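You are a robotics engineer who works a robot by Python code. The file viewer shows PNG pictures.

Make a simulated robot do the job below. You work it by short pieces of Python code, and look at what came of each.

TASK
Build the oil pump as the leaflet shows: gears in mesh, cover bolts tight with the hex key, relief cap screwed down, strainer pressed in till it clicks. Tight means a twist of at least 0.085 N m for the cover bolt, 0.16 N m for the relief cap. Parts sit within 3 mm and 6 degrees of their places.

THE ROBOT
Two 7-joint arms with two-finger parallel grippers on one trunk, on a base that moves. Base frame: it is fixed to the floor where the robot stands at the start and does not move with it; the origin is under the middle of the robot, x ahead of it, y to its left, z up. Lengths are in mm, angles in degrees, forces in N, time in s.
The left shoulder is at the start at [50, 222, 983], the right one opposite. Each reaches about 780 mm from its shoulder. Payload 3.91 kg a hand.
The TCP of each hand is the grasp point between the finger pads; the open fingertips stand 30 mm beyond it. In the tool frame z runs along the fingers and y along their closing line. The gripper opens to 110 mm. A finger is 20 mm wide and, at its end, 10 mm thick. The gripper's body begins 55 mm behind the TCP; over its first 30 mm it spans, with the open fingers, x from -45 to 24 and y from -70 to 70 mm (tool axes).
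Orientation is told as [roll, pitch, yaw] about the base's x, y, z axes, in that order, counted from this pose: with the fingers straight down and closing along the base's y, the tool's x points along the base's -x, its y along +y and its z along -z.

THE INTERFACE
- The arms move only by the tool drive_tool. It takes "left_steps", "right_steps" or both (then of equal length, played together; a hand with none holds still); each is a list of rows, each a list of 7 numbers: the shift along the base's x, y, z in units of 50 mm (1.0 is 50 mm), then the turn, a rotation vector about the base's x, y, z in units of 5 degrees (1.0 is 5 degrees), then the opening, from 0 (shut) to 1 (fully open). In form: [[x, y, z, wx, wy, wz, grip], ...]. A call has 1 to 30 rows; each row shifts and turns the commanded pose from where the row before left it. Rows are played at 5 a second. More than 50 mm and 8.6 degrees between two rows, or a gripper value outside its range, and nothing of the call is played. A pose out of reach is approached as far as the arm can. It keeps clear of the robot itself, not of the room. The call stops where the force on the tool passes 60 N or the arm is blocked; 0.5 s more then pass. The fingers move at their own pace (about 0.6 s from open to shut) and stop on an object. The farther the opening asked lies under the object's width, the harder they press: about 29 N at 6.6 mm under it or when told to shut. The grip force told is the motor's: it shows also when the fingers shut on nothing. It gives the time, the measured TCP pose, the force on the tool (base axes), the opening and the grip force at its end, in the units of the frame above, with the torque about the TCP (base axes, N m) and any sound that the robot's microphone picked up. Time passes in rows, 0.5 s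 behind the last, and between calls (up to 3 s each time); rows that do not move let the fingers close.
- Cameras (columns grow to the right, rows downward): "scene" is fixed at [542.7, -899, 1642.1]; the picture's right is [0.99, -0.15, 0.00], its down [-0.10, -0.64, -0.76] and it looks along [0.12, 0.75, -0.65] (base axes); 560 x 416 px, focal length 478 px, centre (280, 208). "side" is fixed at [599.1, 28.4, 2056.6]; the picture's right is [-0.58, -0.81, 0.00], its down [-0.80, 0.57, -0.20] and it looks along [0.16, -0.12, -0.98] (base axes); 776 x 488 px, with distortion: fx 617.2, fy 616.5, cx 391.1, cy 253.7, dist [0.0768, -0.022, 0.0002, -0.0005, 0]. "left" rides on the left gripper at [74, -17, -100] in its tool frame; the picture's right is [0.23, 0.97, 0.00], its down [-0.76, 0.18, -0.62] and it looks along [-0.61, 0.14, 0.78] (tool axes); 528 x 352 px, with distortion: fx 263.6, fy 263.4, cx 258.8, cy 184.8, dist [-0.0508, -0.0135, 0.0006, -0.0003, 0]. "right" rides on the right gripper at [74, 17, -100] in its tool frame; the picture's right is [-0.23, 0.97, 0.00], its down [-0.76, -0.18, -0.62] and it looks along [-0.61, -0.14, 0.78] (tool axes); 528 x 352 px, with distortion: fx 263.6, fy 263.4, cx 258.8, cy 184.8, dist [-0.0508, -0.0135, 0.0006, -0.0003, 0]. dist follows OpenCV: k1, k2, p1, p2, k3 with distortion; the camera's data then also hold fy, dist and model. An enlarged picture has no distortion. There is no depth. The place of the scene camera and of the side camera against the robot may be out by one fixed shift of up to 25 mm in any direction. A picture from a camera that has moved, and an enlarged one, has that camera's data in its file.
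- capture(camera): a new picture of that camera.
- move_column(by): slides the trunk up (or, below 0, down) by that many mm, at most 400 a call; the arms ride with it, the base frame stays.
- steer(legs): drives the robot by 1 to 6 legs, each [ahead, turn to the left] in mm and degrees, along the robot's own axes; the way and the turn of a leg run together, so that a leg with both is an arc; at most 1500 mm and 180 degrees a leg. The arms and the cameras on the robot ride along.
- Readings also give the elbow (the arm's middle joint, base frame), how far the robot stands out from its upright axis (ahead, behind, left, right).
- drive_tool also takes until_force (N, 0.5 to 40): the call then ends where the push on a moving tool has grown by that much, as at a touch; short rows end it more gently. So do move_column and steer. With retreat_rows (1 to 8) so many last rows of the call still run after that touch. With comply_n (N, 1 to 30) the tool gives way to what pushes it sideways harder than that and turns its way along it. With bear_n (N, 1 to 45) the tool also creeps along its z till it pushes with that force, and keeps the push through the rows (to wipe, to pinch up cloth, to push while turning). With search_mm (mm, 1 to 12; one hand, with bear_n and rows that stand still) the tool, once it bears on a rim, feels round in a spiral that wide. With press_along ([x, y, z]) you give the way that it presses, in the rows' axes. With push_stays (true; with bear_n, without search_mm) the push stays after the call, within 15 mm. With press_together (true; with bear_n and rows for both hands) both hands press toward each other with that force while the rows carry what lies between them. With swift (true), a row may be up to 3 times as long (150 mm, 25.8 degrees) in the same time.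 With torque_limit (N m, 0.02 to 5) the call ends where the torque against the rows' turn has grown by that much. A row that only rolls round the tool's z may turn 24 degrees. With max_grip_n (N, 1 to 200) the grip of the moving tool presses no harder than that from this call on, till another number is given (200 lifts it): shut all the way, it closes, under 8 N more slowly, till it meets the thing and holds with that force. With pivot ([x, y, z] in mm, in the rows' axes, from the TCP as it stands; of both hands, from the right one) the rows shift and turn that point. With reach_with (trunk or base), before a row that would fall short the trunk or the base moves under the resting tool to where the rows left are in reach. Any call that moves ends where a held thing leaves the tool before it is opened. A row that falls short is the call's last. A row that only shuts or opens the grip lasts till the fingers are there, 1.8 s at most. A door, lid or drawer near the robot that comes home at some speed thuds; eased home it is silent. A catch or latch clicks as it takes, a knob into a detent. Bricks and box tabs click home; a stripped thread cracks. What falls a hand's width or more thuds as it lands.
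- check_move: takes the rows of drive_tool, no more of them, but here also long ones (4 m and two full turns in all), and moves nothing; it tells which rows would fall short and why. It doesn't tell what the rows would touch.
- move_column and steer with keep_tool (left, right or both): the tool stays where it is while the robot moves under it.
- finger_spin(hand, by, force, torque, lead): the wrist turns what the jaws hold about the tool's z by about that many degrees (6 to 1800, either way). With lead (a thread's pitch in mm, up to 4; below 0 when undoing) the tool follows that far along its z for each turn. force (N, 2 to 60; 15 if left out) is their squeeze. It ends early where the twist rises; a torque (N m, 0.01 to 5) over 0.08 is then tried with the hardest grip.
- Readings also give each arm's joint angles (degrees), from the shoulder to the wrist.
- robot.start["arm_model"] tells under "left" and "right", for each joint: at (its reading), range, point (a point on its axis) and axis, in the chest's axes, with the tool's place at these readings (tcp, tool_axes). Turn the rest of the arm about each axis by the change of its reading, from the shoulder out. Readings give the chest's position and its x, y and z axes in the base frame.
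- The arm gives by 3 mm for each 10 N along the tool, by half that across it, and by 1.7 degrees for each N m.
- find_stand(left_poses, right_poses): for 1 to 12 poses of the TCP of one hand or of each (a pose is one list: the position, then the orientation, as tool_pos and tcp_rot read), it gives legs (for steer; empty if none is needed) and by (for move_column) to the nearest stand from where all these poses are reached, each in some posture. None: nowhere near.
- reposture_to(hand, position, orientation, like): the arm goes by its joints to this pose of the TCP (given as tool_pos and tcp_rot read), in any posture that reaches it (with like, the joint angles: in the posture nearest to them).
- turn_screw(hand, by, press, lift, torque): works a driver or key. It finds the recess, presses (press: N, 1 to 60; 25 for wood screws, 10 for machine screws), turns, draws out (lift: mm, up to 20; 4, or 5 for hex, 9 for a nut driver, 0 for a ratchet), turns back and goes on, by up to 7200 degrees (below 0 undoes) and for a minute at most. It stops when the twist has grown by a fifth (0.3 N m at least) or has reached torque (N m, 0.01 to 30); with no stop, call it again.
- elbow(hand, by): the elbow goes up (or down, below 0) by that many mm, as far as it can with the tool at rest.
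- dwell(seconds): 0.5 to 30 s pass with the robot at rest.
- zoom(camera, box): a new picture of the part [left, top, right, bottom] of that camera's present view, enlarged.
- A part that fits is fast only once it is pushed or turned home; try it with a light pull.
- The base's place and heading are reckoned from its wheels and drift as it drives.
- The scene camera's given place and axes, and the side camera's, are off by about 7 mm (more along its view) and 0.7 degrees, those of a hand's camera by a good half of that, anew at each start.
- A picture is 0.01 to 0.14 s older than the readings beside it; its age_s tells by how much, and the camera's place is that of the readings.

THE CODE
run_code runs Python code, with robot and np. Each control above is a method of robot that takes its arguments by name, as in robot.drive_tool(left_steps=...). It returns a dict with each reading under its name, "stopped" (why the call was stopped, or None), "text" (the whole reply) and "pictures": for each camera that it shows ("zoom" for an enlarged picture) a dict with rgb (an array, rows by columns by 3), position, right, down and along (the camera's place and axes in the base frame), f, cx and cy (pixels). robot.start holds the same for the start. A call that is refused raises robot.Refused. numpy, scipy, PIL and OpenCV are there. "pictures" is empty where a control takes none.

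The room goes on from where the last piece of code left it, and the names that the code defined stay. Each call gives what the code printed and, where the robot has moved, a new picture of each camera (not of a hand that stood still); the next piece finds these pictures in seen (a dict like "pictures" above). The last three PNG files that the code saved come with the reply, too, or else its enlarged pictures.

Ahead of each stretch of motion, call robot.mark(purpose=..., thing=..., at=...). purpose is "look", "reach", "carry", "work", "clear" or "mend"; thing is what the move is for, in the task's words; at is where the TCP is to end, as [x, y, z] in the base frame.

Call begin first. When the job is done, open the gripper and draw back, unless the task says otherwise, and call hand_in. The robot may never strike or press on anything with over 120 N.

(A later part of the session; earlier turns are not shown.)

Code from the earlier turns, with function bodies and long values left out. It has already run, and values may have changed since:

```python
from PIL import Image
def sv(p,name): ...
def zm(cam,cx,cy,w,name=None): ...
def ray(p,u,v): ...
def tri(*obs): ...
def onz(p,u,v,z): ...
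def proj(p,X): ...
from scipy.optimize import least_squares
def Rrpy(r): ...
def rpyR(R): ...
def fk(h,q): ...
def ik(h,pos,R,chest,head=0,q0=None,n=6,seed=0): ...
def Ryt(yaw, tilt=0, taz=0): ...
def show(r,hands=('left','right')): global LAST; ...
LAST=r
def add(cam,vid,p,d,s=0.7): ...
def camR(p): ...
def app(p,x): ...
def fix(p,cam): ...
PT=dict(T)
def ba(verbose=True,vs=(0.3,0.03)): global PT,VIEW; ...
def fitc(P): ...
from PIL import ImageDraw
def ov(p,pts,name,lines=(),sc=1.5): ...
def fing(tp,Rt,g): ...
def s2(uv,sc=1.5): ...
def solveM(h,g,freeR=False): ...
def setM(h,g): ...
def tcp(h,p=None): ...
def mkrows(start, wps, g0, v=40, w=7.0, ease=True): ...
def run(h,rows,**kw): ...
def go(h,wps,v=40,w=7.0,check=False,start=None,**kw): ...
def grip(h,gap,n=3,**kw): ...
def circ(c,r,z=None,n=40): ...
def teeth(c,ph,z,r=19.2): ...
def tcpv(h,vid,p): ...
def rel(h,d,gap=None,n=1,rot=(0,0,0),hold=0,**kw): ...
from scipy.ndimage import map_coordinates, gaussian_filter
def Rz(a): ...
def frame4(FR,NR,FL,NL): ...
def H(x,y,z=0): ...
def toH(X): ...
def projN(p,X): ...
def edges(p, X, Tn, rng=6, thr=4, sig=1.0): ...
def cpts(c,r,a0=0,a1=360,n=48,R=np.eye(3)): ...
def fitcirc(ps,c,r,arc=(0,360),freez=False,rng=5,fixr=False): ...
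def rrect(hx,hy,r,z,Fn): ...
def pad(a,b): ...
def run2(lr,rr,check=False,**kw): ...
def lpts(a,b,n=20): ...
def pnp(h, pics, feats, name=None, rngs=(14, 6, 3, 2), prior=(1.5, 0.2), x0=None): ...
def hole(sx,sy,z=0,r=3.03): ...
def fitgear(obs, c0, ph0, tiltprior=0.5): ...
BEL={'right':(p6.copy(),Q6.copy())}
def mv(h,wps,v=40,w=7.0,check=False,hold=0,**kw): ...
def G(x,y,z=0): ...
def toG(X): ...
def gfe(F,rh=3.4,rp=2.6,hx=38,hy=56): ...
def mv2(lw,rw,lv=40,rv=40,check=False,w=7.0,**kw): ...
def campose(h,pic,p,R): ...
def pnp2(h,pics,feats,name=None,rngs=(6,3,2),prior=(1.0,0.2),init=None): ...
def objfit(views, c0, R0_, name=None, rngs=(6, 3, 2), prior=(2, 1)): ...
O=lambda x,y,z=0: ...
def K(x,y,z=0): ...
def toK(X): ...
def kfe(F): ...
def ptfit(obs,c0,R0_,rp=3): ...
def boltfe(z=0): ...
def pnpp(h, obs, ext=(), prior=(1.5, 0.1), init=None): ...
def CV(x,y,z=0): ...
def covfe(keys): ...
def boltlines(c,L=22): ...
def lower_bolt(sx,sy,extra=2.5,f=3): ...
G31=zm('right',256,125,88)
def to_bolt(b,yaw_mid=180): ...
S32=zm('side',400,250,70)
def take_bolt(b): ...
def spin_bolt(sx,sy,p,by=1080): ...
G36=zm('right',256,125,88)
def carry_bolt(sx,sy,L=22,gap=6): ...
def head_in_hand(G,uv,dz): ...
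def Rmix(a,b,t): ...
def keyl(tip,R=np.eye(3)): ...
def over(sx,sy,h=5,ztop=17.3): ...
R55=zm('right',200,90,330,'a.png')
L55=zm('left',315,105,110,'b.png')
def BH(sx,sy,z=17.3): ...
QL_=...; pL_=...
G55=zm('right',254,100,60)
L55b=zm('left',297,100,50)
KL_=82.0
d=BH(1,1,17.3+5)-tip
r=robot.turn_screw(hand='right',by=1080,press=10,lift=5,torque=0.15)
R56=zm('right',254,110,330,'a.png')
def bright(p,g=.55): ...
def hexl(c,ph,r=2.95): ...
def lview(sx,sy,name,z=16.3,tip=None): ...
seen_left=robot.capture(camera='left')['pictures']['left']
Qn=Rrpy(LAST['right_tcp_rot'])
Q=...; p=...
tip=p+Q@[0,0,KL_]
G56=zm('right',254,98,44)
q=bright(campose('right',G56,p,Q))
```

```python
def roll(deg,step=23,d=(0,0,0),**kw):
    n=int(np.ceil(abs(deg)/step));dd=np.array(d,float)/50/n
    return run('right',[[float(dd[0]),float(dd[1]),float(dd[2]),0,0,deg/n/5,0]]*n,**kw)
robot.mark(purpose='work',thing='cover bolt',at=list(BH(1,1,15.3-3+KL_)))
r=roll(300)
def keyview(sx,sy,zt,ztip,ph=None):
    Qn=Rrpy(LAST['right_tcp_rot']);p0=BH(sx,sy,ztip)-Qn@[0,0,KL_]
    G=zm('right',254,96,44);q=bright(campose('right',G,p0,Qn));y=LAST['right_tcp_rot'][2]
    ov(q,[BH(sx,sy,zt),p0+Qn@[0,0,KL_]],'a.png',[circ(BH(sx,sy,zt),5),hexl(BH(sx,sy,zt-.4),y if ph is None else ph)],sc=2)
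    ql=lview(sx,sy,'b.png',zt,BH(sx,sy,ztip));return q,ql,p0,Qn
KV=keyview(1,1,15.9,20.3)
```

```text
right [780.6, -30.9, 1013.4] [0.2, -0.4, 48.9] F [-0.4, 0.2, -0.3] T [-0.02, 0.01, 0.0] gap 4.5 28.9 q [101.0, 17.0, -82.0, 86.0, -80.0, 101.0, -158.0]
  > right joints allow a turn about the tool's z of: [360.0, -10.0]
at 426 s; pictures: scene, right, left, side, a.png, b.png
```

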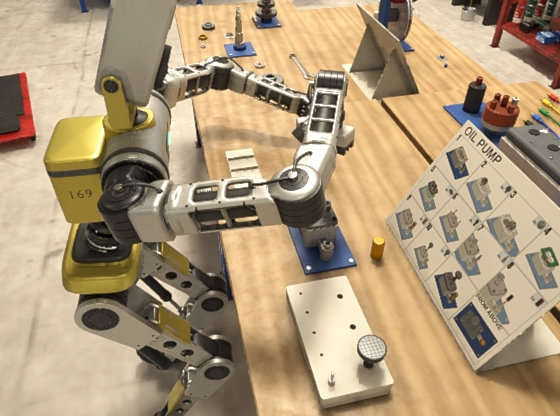

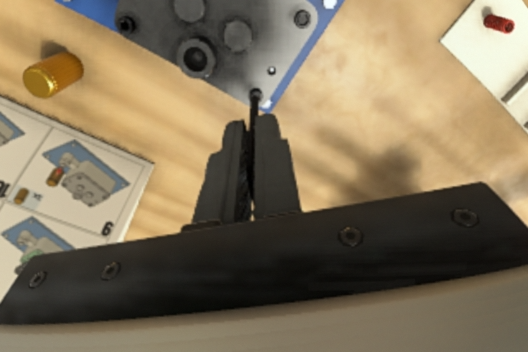

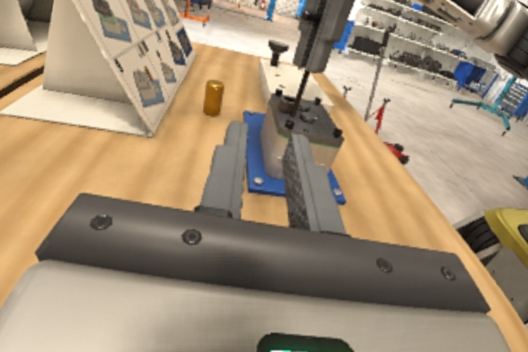

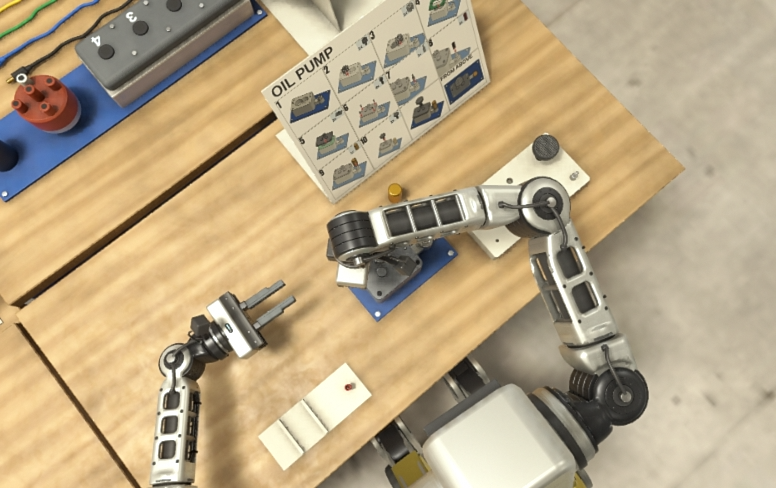

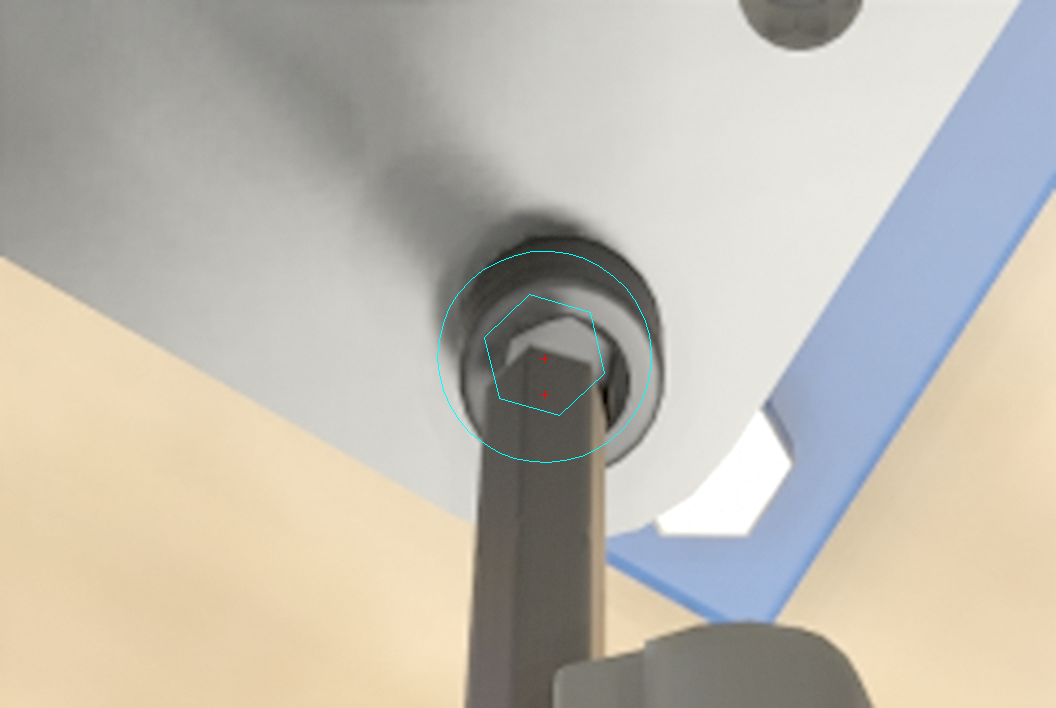

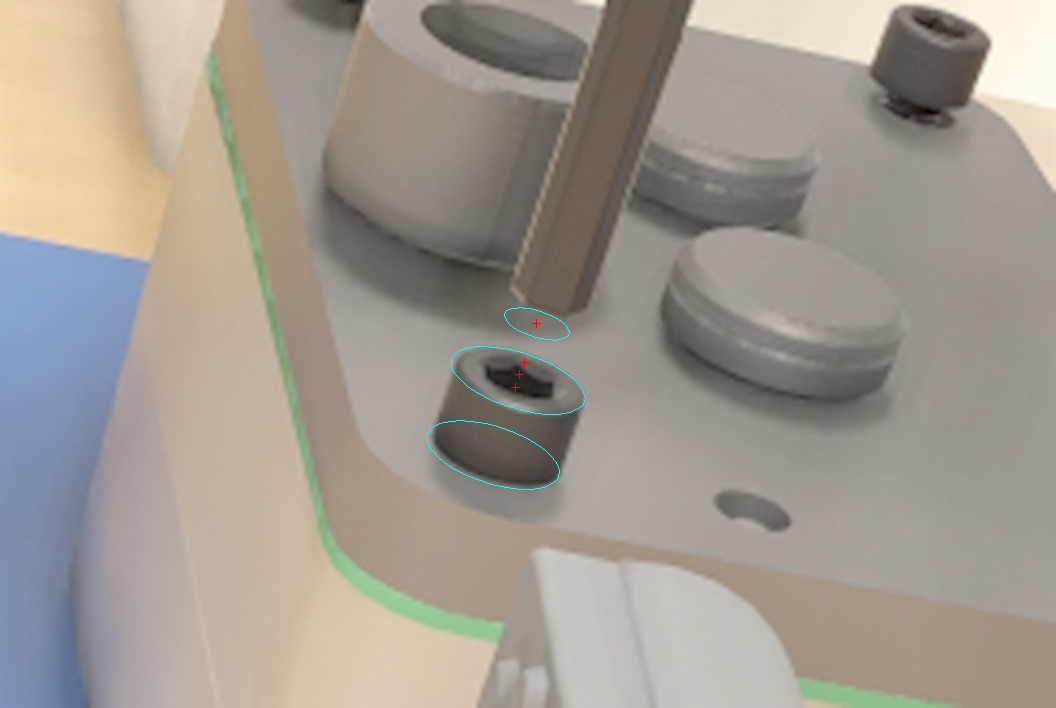

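```python
def keysolve(KV,sx,sy,zt,head_uv,tip_uv,corners=()):
    q,ql,p0,Qn=KV
    def F(x):
        qq=campose('right',q,p0+x,Qn)
        return np.r_[proj(qq,BH(sx,sy,zt))-s2(head_uv,2),(proj(ql,p0+x+Qn@[0,0,KL_])-s2(tip_uv,2))]
    s=least_squares(F,np.zeros(3));tip=p0+s.x+Qn@[0,0,KL_];qq=campose('right',q,p0+s.x,Qn)
    ph=[]
    for c in corners:
        X=onz(qq,*s2(c,2),BH(sx,sy,zt-.5)[2])-BH(sx,sy,zt);ph.append(np.degrees(np.arctan2(X[1],X[0])));print('  corner r',np.hypot(*X[:2]).round(2),round(ph[-1]%60,1))
    y=rpyR(Qn)[2];dph=[(a-y+30)%60-30 for a in ph]
    print('tip-head',tip-BH(sx,sy,zt),'res',s.fun.round(1),'dphase',np.round(dph,1));return tip-BH(sx,sy,zt),(np.mean(dph) if dph else 0)
e,dph=keysolve(KV,1,1,15.9,(562,377),(548,300),[(570,316)])
S57=zm('scene',327,199,20)
```

```text
corner r 2.72 27.7
tip-head [-0.61 -1.45  5.69] res [ 0.2 -0.2  0.3  0.2] dphase [-21.2]
at 426 s; pictures: 345_zoom.png
```

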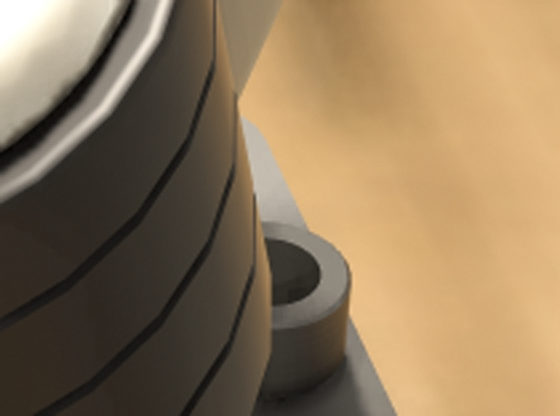

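```python
run('right',[[-e[0]/50,-e[1]/50,0,0,0,dph/5,0],[0,0,(1.5-e[2])/50,0,0,0,0]])
KV=keyview(1,1,15.9,17.4)
```

```text
right [782.0, -29.2, 1009.1] [0.1, -0.3, 27.9] F [0.2, 0.1, -0.5] T [0.02, -0.03, 0.0] gap 4.5 29.1 q [101.0, 17.0, -83.0, 86.0, -80.0, 100.0, -138.0]
  > right joints allow a turn about the tool's z of: [340.0, -30.0]
at 426 s; pictures: scene, right, left, side, a.png, b.png
```

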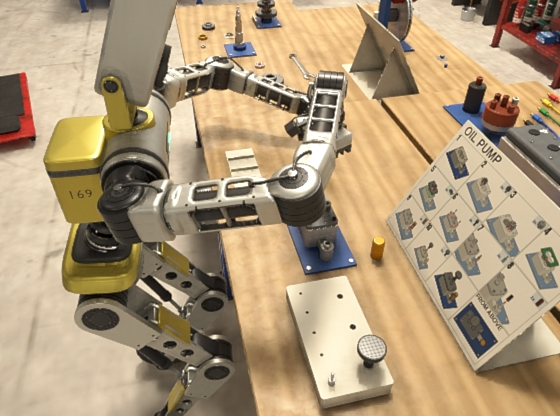

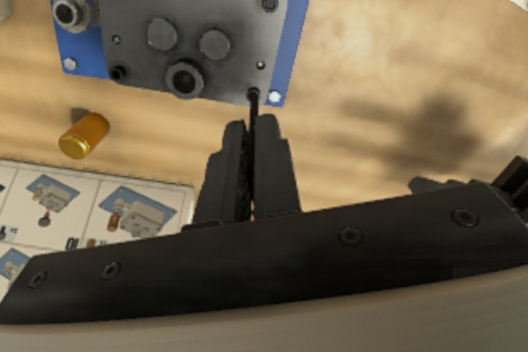

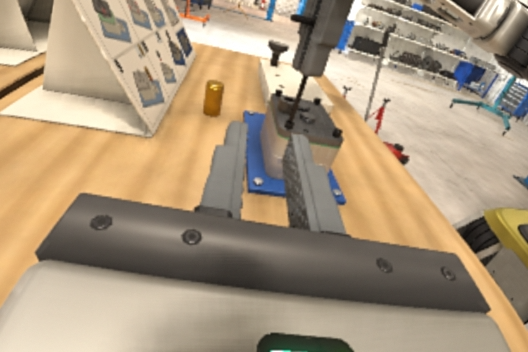

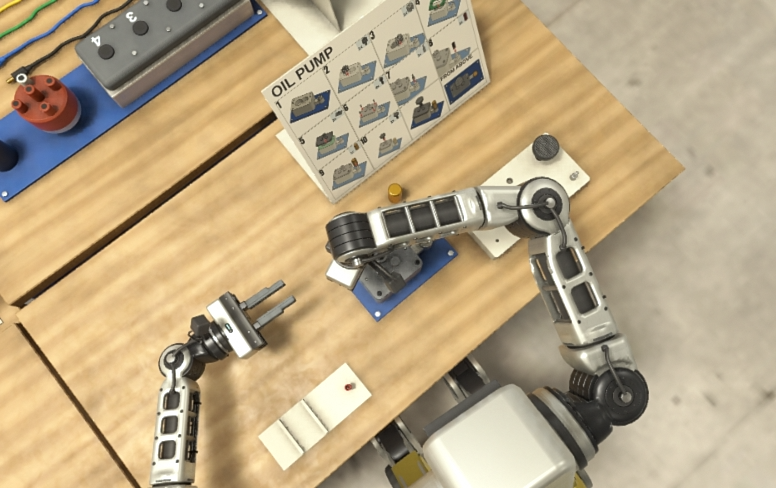

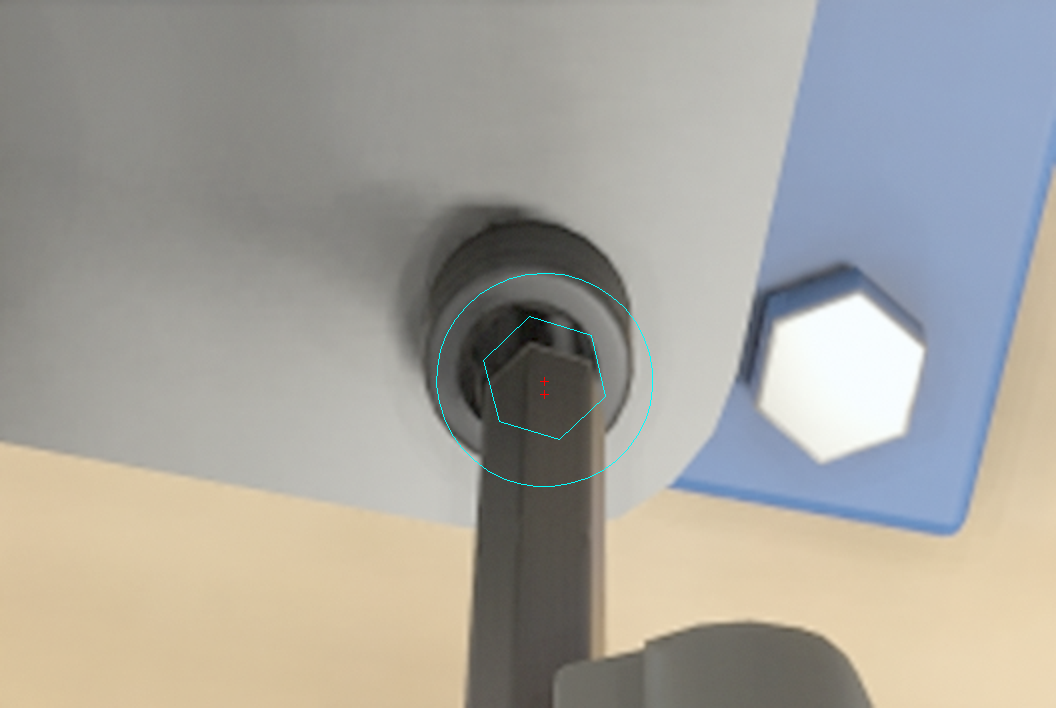

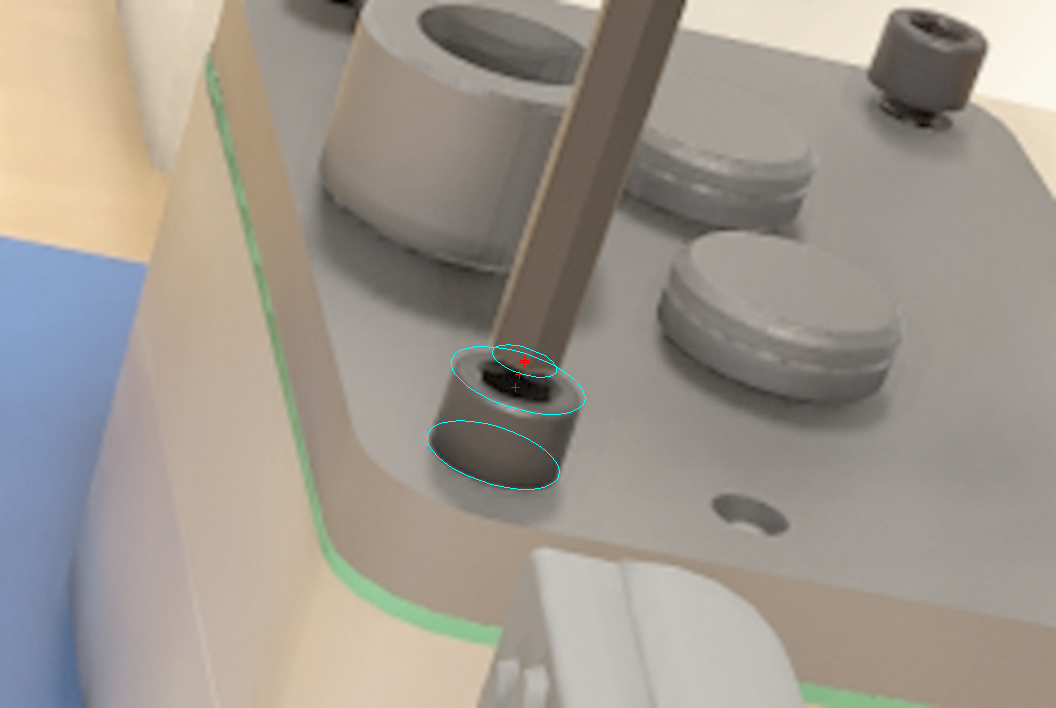

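```python
e,_=keysolve(KV,1,1,15.9,(529,365),(526,354))
rows=[[-e[0]*.85/50,-e[1]*.85/50,0,0,0,0,0],[0,0,0,0,0,0,0]]+[[0,0,-1.5/50,0,0,0,0]]*5
r=run('right',rows,until_force=6)
KV=keyview(1,1,15.9,12.7)
```

```text
tip-head [0.25 0.83 2.39] res [-0.   0.1 -0.1 -0.1] dphase []
STOPPED stopped in row 7 (right hand): the force on the tool changed by as much as was asked; the commanded pose now lies on the row's line, as far along as the tool got
right [781.4, -29.5, 1003.3] [0.1, -0.4, 28.0] F [-0.5, 0.7, -0.6] T [-0.02, 0.01, 0.01] gap 4.5 28.9 q [100.0, 17.0, -83.0, 86.0, -81.0, 100.0, -138.0]
  > right joints allow a turn about the tool's z of: [340.0, -30.0]
  > stopped in row 7 (right hand): the force on the tool changed by as much as was asked; the commanded pose now lies on the row's line, as far along as the tool got
at 429 s; pictures: scene, right, left, side, a.png, b.png
```

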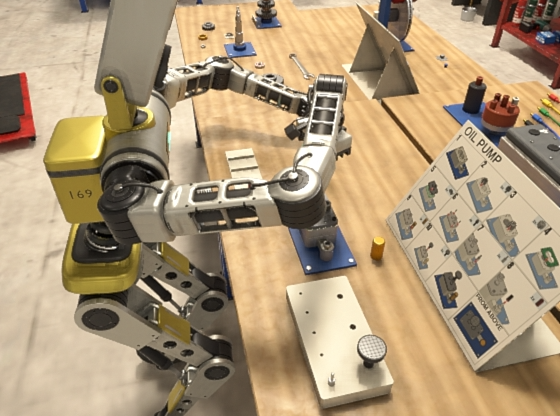

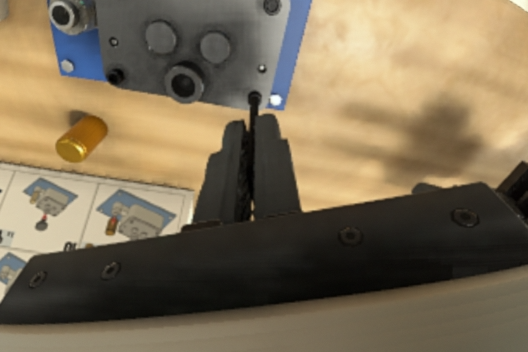

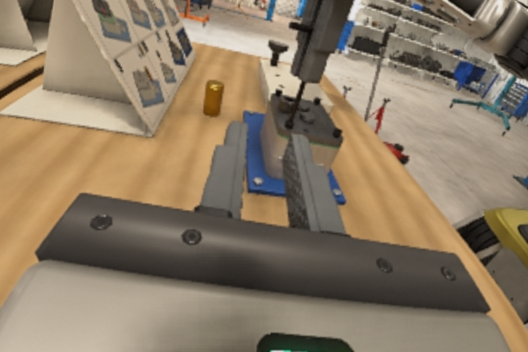

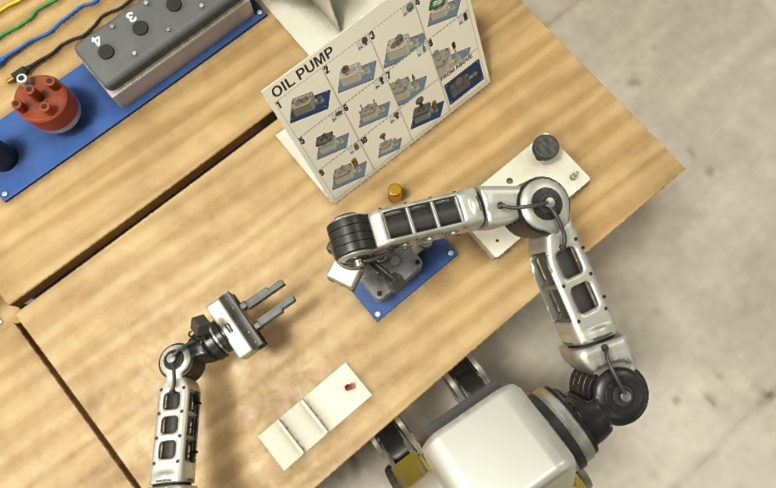

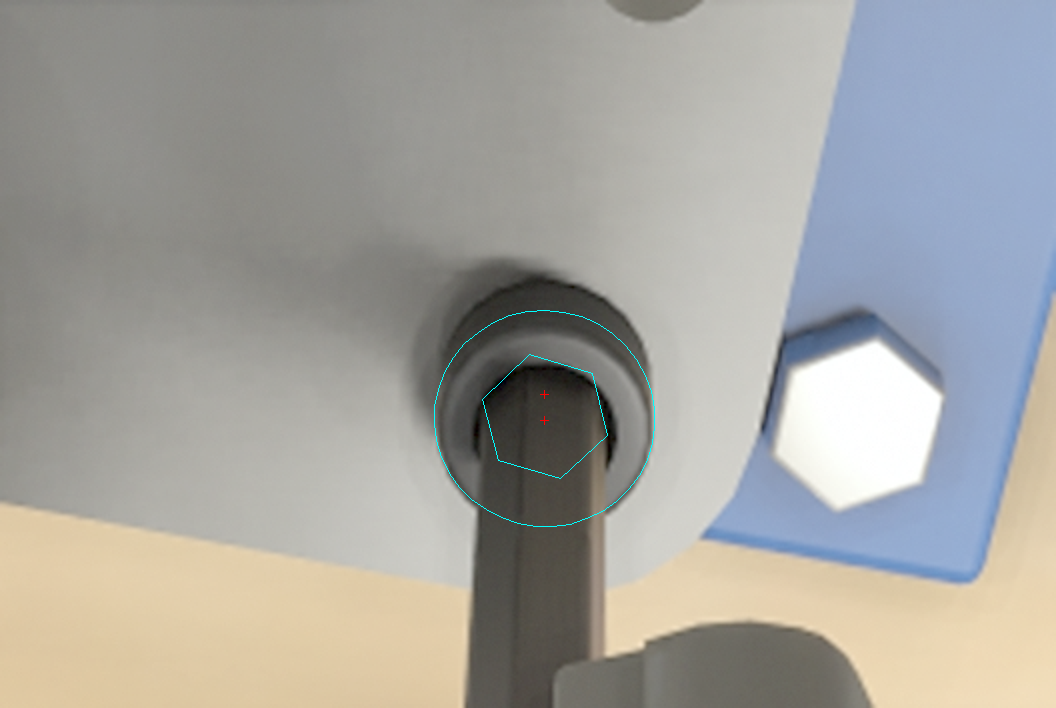

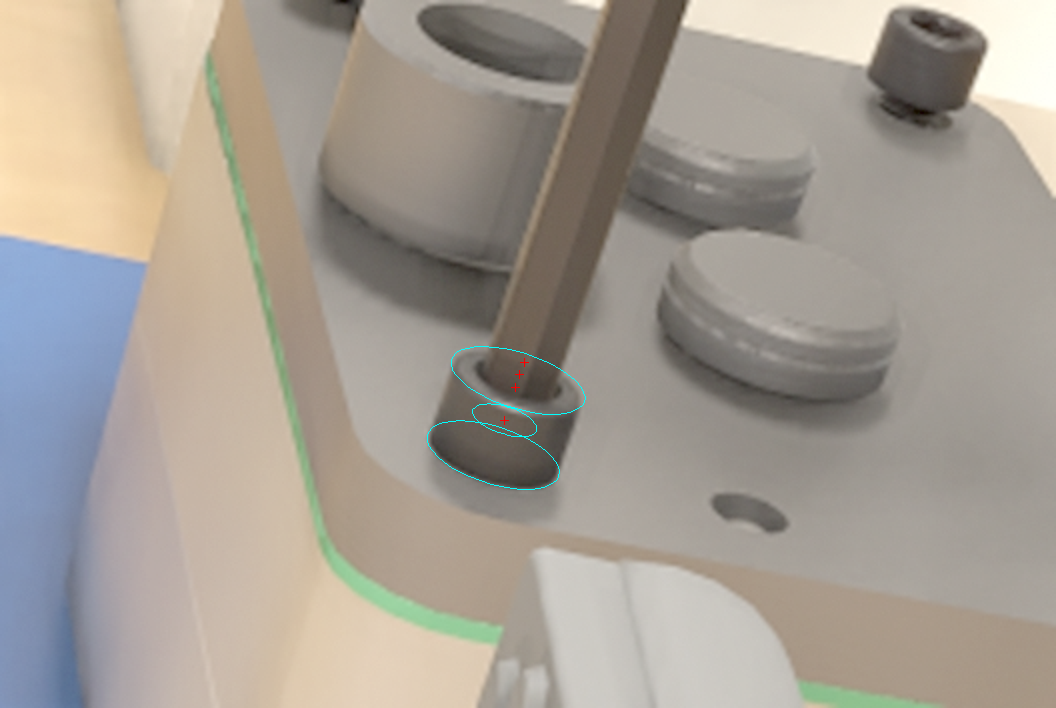

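```python
def turn(deg,step,lim,bear=4):
    n=int(round(deg/step));y0=LAST['right_tcp_rot'][2]
    r=run('right',[[0,0,0,0,0,-step/5,0]]*n,torque_limit=lim,bear_n=bear)
    print('   turned',round((y0-r['right_tcp_rot'][2])%360,1));return r
r=turn(180,6,0.07)
```

```text
STOPPED stopped in row 17 (right hand): the torque grew by the amount asked; the commanded pose is now the measured one
right [781.9, -29.6, 1004.0] [0.4, -0.5, -67.5] F [0.1, -0.3, -0.4] T [0.03, -0.02, 0.01] gap 4.5 28.2 q [103.0, 17.0, -87.0, 87.0, -78.0, 98.0, -42.0]
  > right joints allow a turn about the tool's z of: [220.0, -130.0]
  > stopped in row 17 (right hand): the torque grew by the amount asked; the commanded pose is now the measured one
   turned 95.5
at 433 s; pictures: scene, right, side
```

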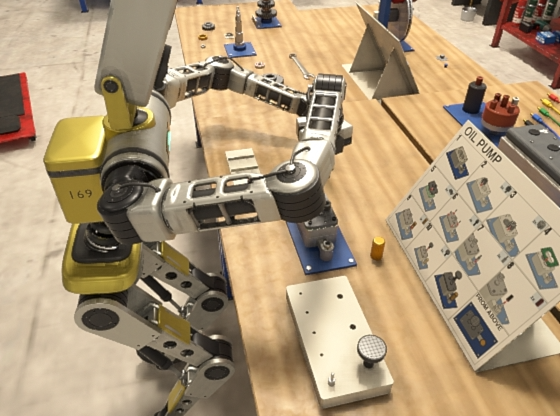

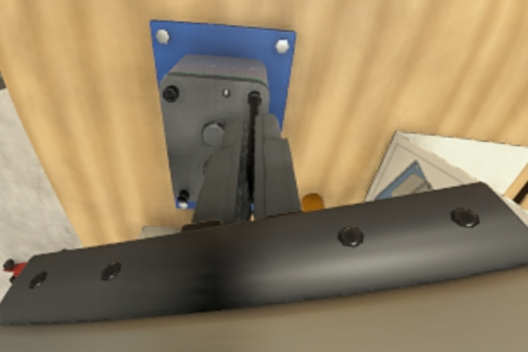

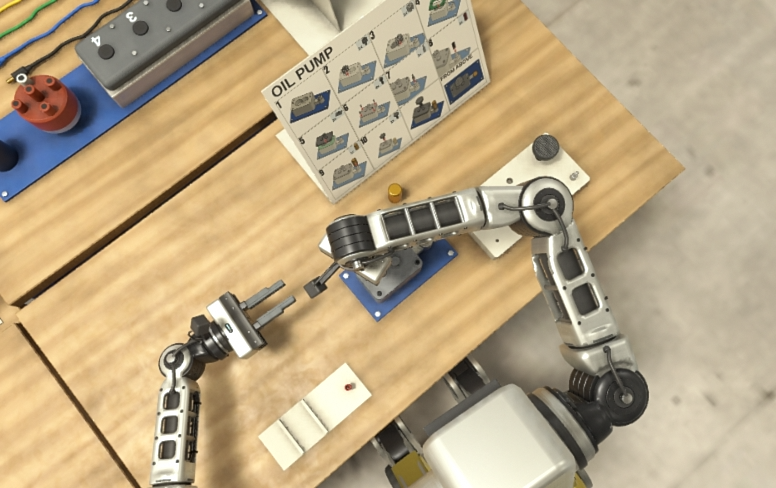

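```python
def creep(deg,step=1.5,lim=0.15,bear=4,hold=3):
    n=int(round(deg/step));y0=LAST['right_tcp_rot'][2]
    r=run('right',[[0,0,0,0,0,-step/5,0]]*n+[[0,0,0,0,0,0,0]]*hold,torque_limit=lim,bear_n=bear)
    print('   turned',round((y0-r['right_tcp_rot'][2]+20)%360-20,1));return r
r=creep(6);print(r['text'])
lview(1,1,'b.png',15.6);
```

```text
right [781.7, -29.7, 1003.9] [0.4, -0.5, -73.2] F [0.6, -0.1, 2.2] T [0.08, 0.0, 0.04] gap 4.5 28.9 q [103.0, 17.0, -87.0, 87.0, -78.0, 97.0, -36.0]
  > right joints allow a turn about the tool's z of: [240.0, -130.0]
   turned 5.7
time: 435.2
left_tool_pos: [820.0, 125.9, 965.2]
left_tcp_rot: [177.6, 89.7, -92.3]
left_wrist_force: [0.8, 0.2, -0.7]
left_mean force: [0.3, 0.1, -0.15]
left_torque: [-0.01, 0.0, 0.0]
left_finger_gap: 23.6
left_grasp_force: 0.1
left_joint angles: [72.4, 52.6, -87.0, 83.9, -1.8, 58.8, -104.2]
left_elbow: [572.0, 446.5, 1027.1]
right_tool_pos: [781.7, -29.7, 1003.9]
right_tcp_rot: [0.4, -0.5, -73.2]
right_wrist_force: [0.6, -0.1, 2.2]
right_mean force: [0.19, -0.18, 3.91]
right_torque: [0.08, 0.0, 0.04]
right_finger_gap: 4.5
right_grasp_force: 28.9
right_joint angles: [103.4, 17.4, -87.4, 86.7, -78.2, 97.3, -36.4]
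right_elbow: [663.6, -290.4, 1151.6]
right joints allow a turn about the tool's z of: [240.0, -130.0]
trunk travel left (down, up): [-327.0, 155.0]
robot x, y, heading: [337.8, -2.1, 0.2]
stands out: [542.0, 293.0, 509.0, 351.0]
chest position: [333.2, 0.5, 1085.2]
chest axes: [[1.0, 0.0018, 0.0002], [-0.0018, 1.0, 0.0], [-0.0002, 0.0, 1.0]]
at 435 s; pictures: scene, right, left, side, b.png
```

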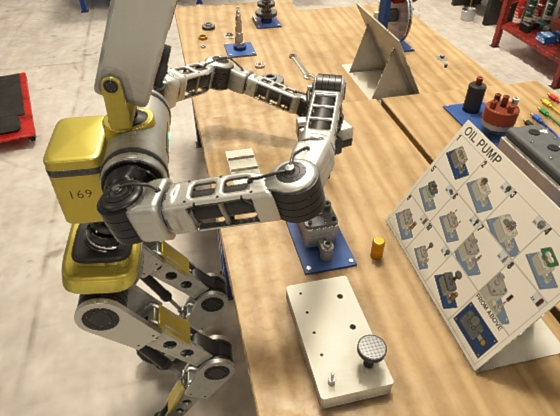

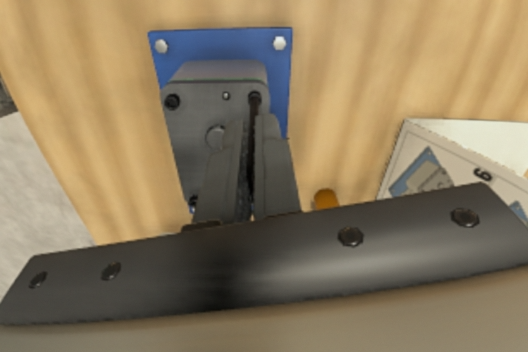

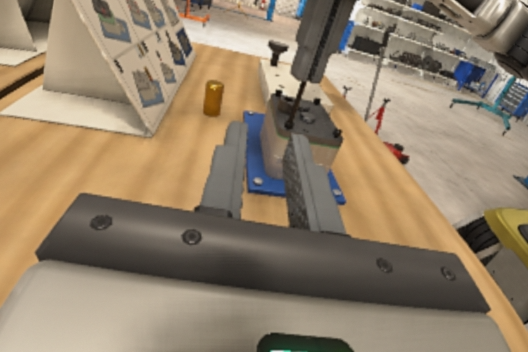

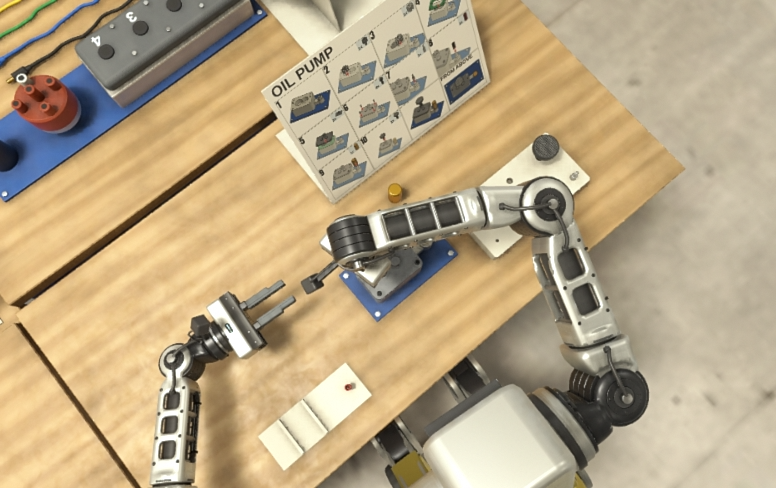

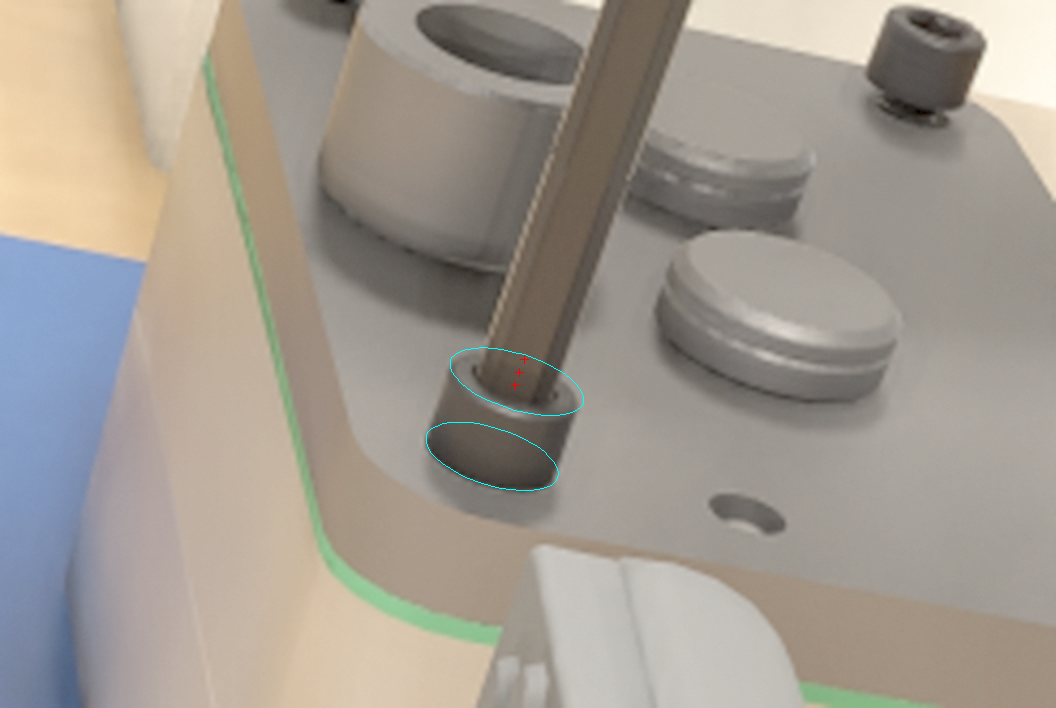

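```python
for i in range(6):
    r=creep(15,2.5,lim=0.13,hold=0)
    if r['stopped'] or r['right_torque'][2]>0.12: break
```

```text
STOPPED stopped in row 6 (right hand): the torque grew by the amount asked; the commanded pose is now the measured one
right [781.9, -29.6, 1003.9] [0.1, -0.6, -84.5] F [0.2, -0.2, -0.3] T [0.02, 0.01, 0.07] gap 4.5 28.9 q [104.0, 17.0, -88.0, 86.0, -78.0, 97.0, -25.0]
  > right joints allow a turn about the tool's z of: [200.0, -140.0]
  > stopped in row 6 (right hand): the torque grew by the amount asked; the commanded pose is now the measured one
   turned 11.3
at 438 s; pictures: scene, right, left, side
```

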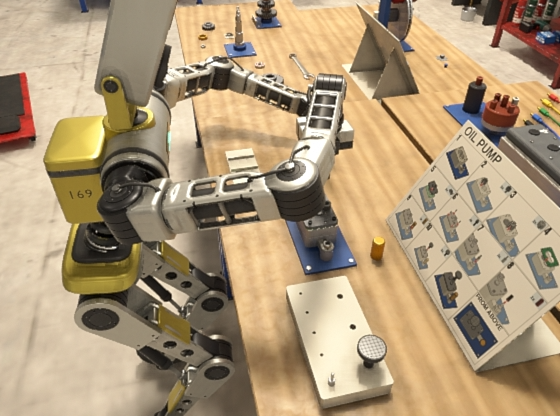

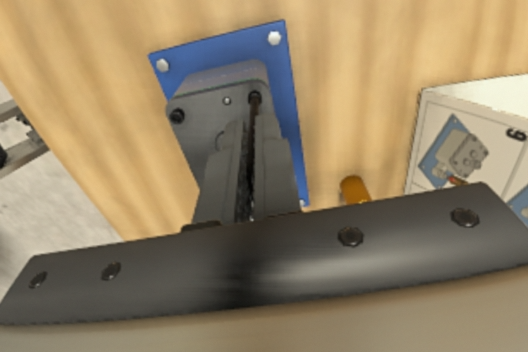

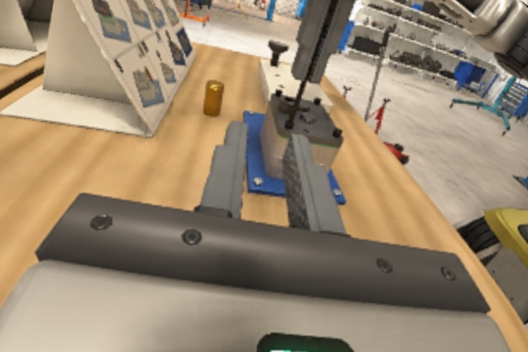

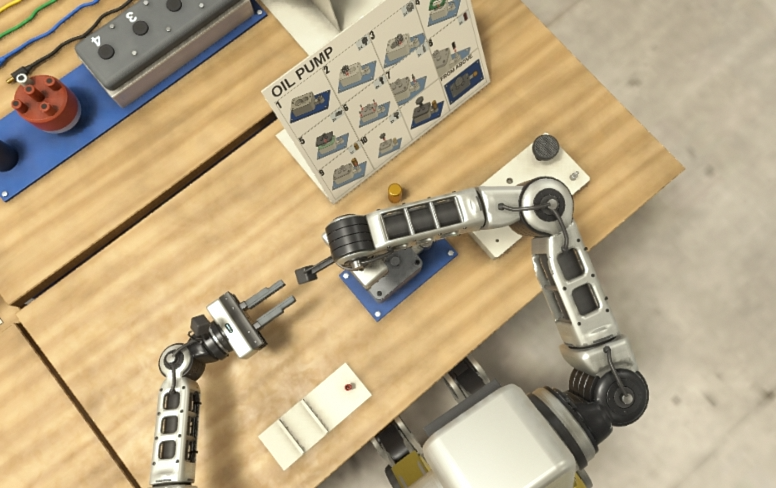

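```python
def readT(n=4):
    t=[LAST['right_torque'][2]]
    for i in range(n): t.append(robot.dwell(seconds=0.5)['right_torque'][2])
    print('   Tz',t,'mean',np.mean(t).round(3));return np.mean(t)
r=creep(2,1,lim=0.15,hold=1);readT(3)
```

```text
right [781.9, -29.8, 1003.9] [0.1, -0.4, -86.2] F [1.0, -1.4, 4.2] T [0.0, 0.06, 0.18] gap 4.5 28.9 q [104.0, 17.0, -88.0, 86.0, -78.0, 97.0, -24.0]
  > right joints allow a turn about the tool's z of: [200.0, -150.0]
   turned 1.7
   Tz [0.18, 0.11, 0.11, 0.13] mean 0.132
at 441 s; pictures: scene, left, side
```

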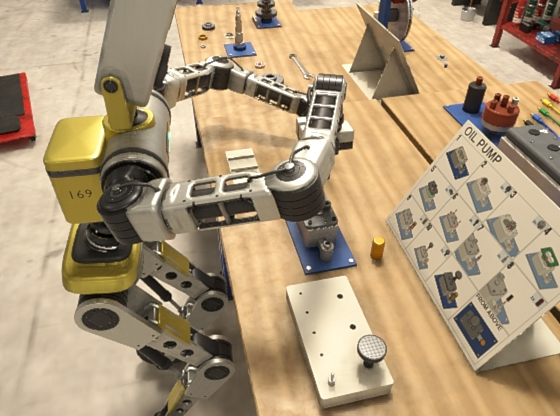

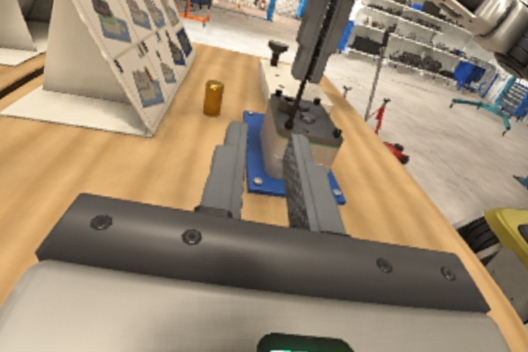

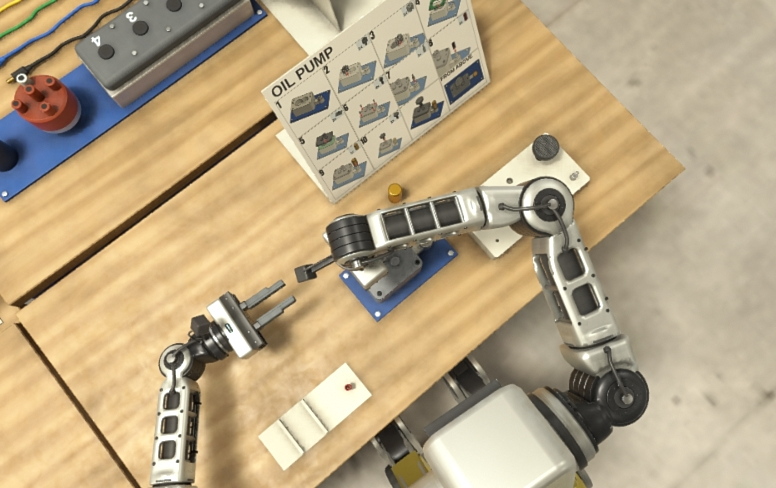

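```python
def sock(p,X,name,ph=0):
    # rectified top view of a socket
    s=np.linspace(-6,6,361);xx,yy=np.meshgrid(s,-s);W=np.stack([X[0]+xx,X[1]+yy,0*xx+X[2]-0.5],-1)
    uv=projN(p,W.reshape(-1,3)).reshape(361,361,2)
    im=np.stack([map_coordinates(np.asarray(p['rgb'])[...,c].astype(float),[uv[...,1],uv[...,0]],order=3) for c in range(3)],-1)
    im=np.clip(im/110,0,1)**.6*255;I=Image.fromarray(im.astype(np.uint8));d=ImageDraw.Draw(I)
    for a in range(0,360,10):
        r0=172 if a%30 else 160;d.line([180+r0*np.cos(np.radians(a)),180-r0*np.sin(np.radians(a)),180+180*np.cos(np.radians(a)),180-180*np.sin(np.radians(a))],fill=(255,0,0))
    d.line([176,180,184,180],fill=(255,0,0));d.line([180,176,180,184],fill=(255,0,0));d.text((3,3),name,fill=(255,0,0));return I
Sx=fix(zm('side',405,270,70),'side')
ims=[sock(Sx,BH(-1,-1),'NR side'),sock(fix(S32,'side'),BH(1,-1),'FR side'),sock(Sx,BH(-1,1),'NL side')]
Qn=Rrpy(LAST['right_tcp_rot']);p0=BH(1,1,12.2)-Qn@[0,0,KL_]
ims+=[sock(campose('right',G36,H(-27.64,-46.06,43.9),Rrpy([-0.22,-0.3,-91.22])),BH(-1,-1,17.6),'NR hand'),sock(campose('right',G31,np.array([788.85,-119.52,955.35]),Rrpy([0.4,0.14,91.48])),BH(1,-1,17.1),'FR hand'),sock(campose('right',zm('right',178,116,60),p0,Qn),BH(-1,1),'NL hand')]
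W=Image.new('RGB',(1083,722))
for i,I in enumerate(ims): W.paste(I,(361*(i%3),361*(i//3)))
W.save('a.png')
```

```text
at 441 s; pictures: a.png
```

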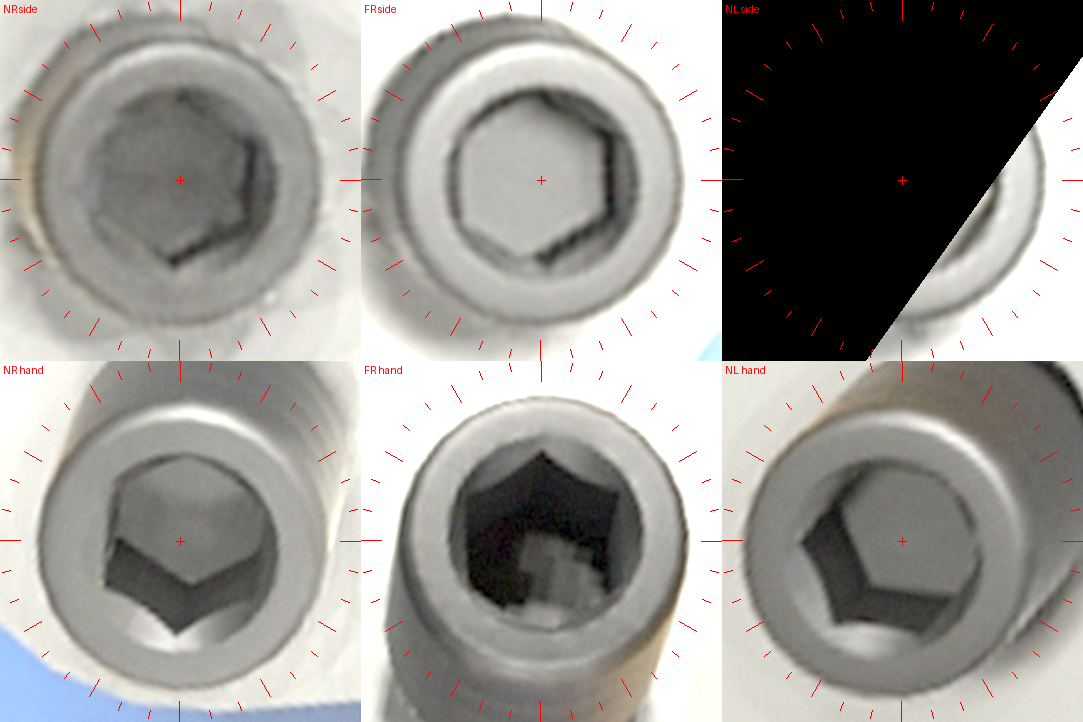

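```python
def next_bolt(frm,to,yaw,ztip0=12.2,ztop=17.3,h=2.5):
    Qn=Rrpy(LAST['right_tcp_rot']);p0=BH(*frm,ztip0)-Qn@[0,0,KL_];y0=LAST['right_tcp_rot'][2]
    if y0>70: y0-=360
    tg=BH(*to,ztop+h)+[0,0,KL_]
    robot.mark(purpose='carry',thing='hex key',at=list(tg))
    rows=[[0,0,0,0,0,2.0/5,0]]
    Q1=Rz(2)@Qn;y=lambda a: Ryt(y0+2+(yaw-y0-2)*a)
    u=tg-p0;u[2]=0
    wps=[(p0+[0,0,8],Q1,None),(p0+u*.08+[0,0,17],y(.12),None),(p0+u*.5+[0,0,19],y(.55),None),(tg+[0,0,8],y(1),None),(tg,y(1),None)]
    rows+=mkrows((p0,Q1),wps,0,[6,14,30,30,6],8.3)
    while rows:
        r=run('right',rows[:30]);rows=rows[30:]
    return r
r=next_bolt((1,1),(-1,-1),26.5)
KV=keyview(-1,-1,17.3,19.8)
```

```text
right [732.5, -127.7, 1008.7] [0.2, -0.3, 25.9] F [1.2, -0.5, 0.2] T [0.01, 0.01, -0.01] gap 4.5 28.6 q [101.0, 38.0, -82.0, 108.0, -77.0, 102.0, -134.0]
  > right joints allow a turn about the tool's z of: [330.0, -40.0]
at 445 s; pictures: scene, right, side, a.png, b.png
```

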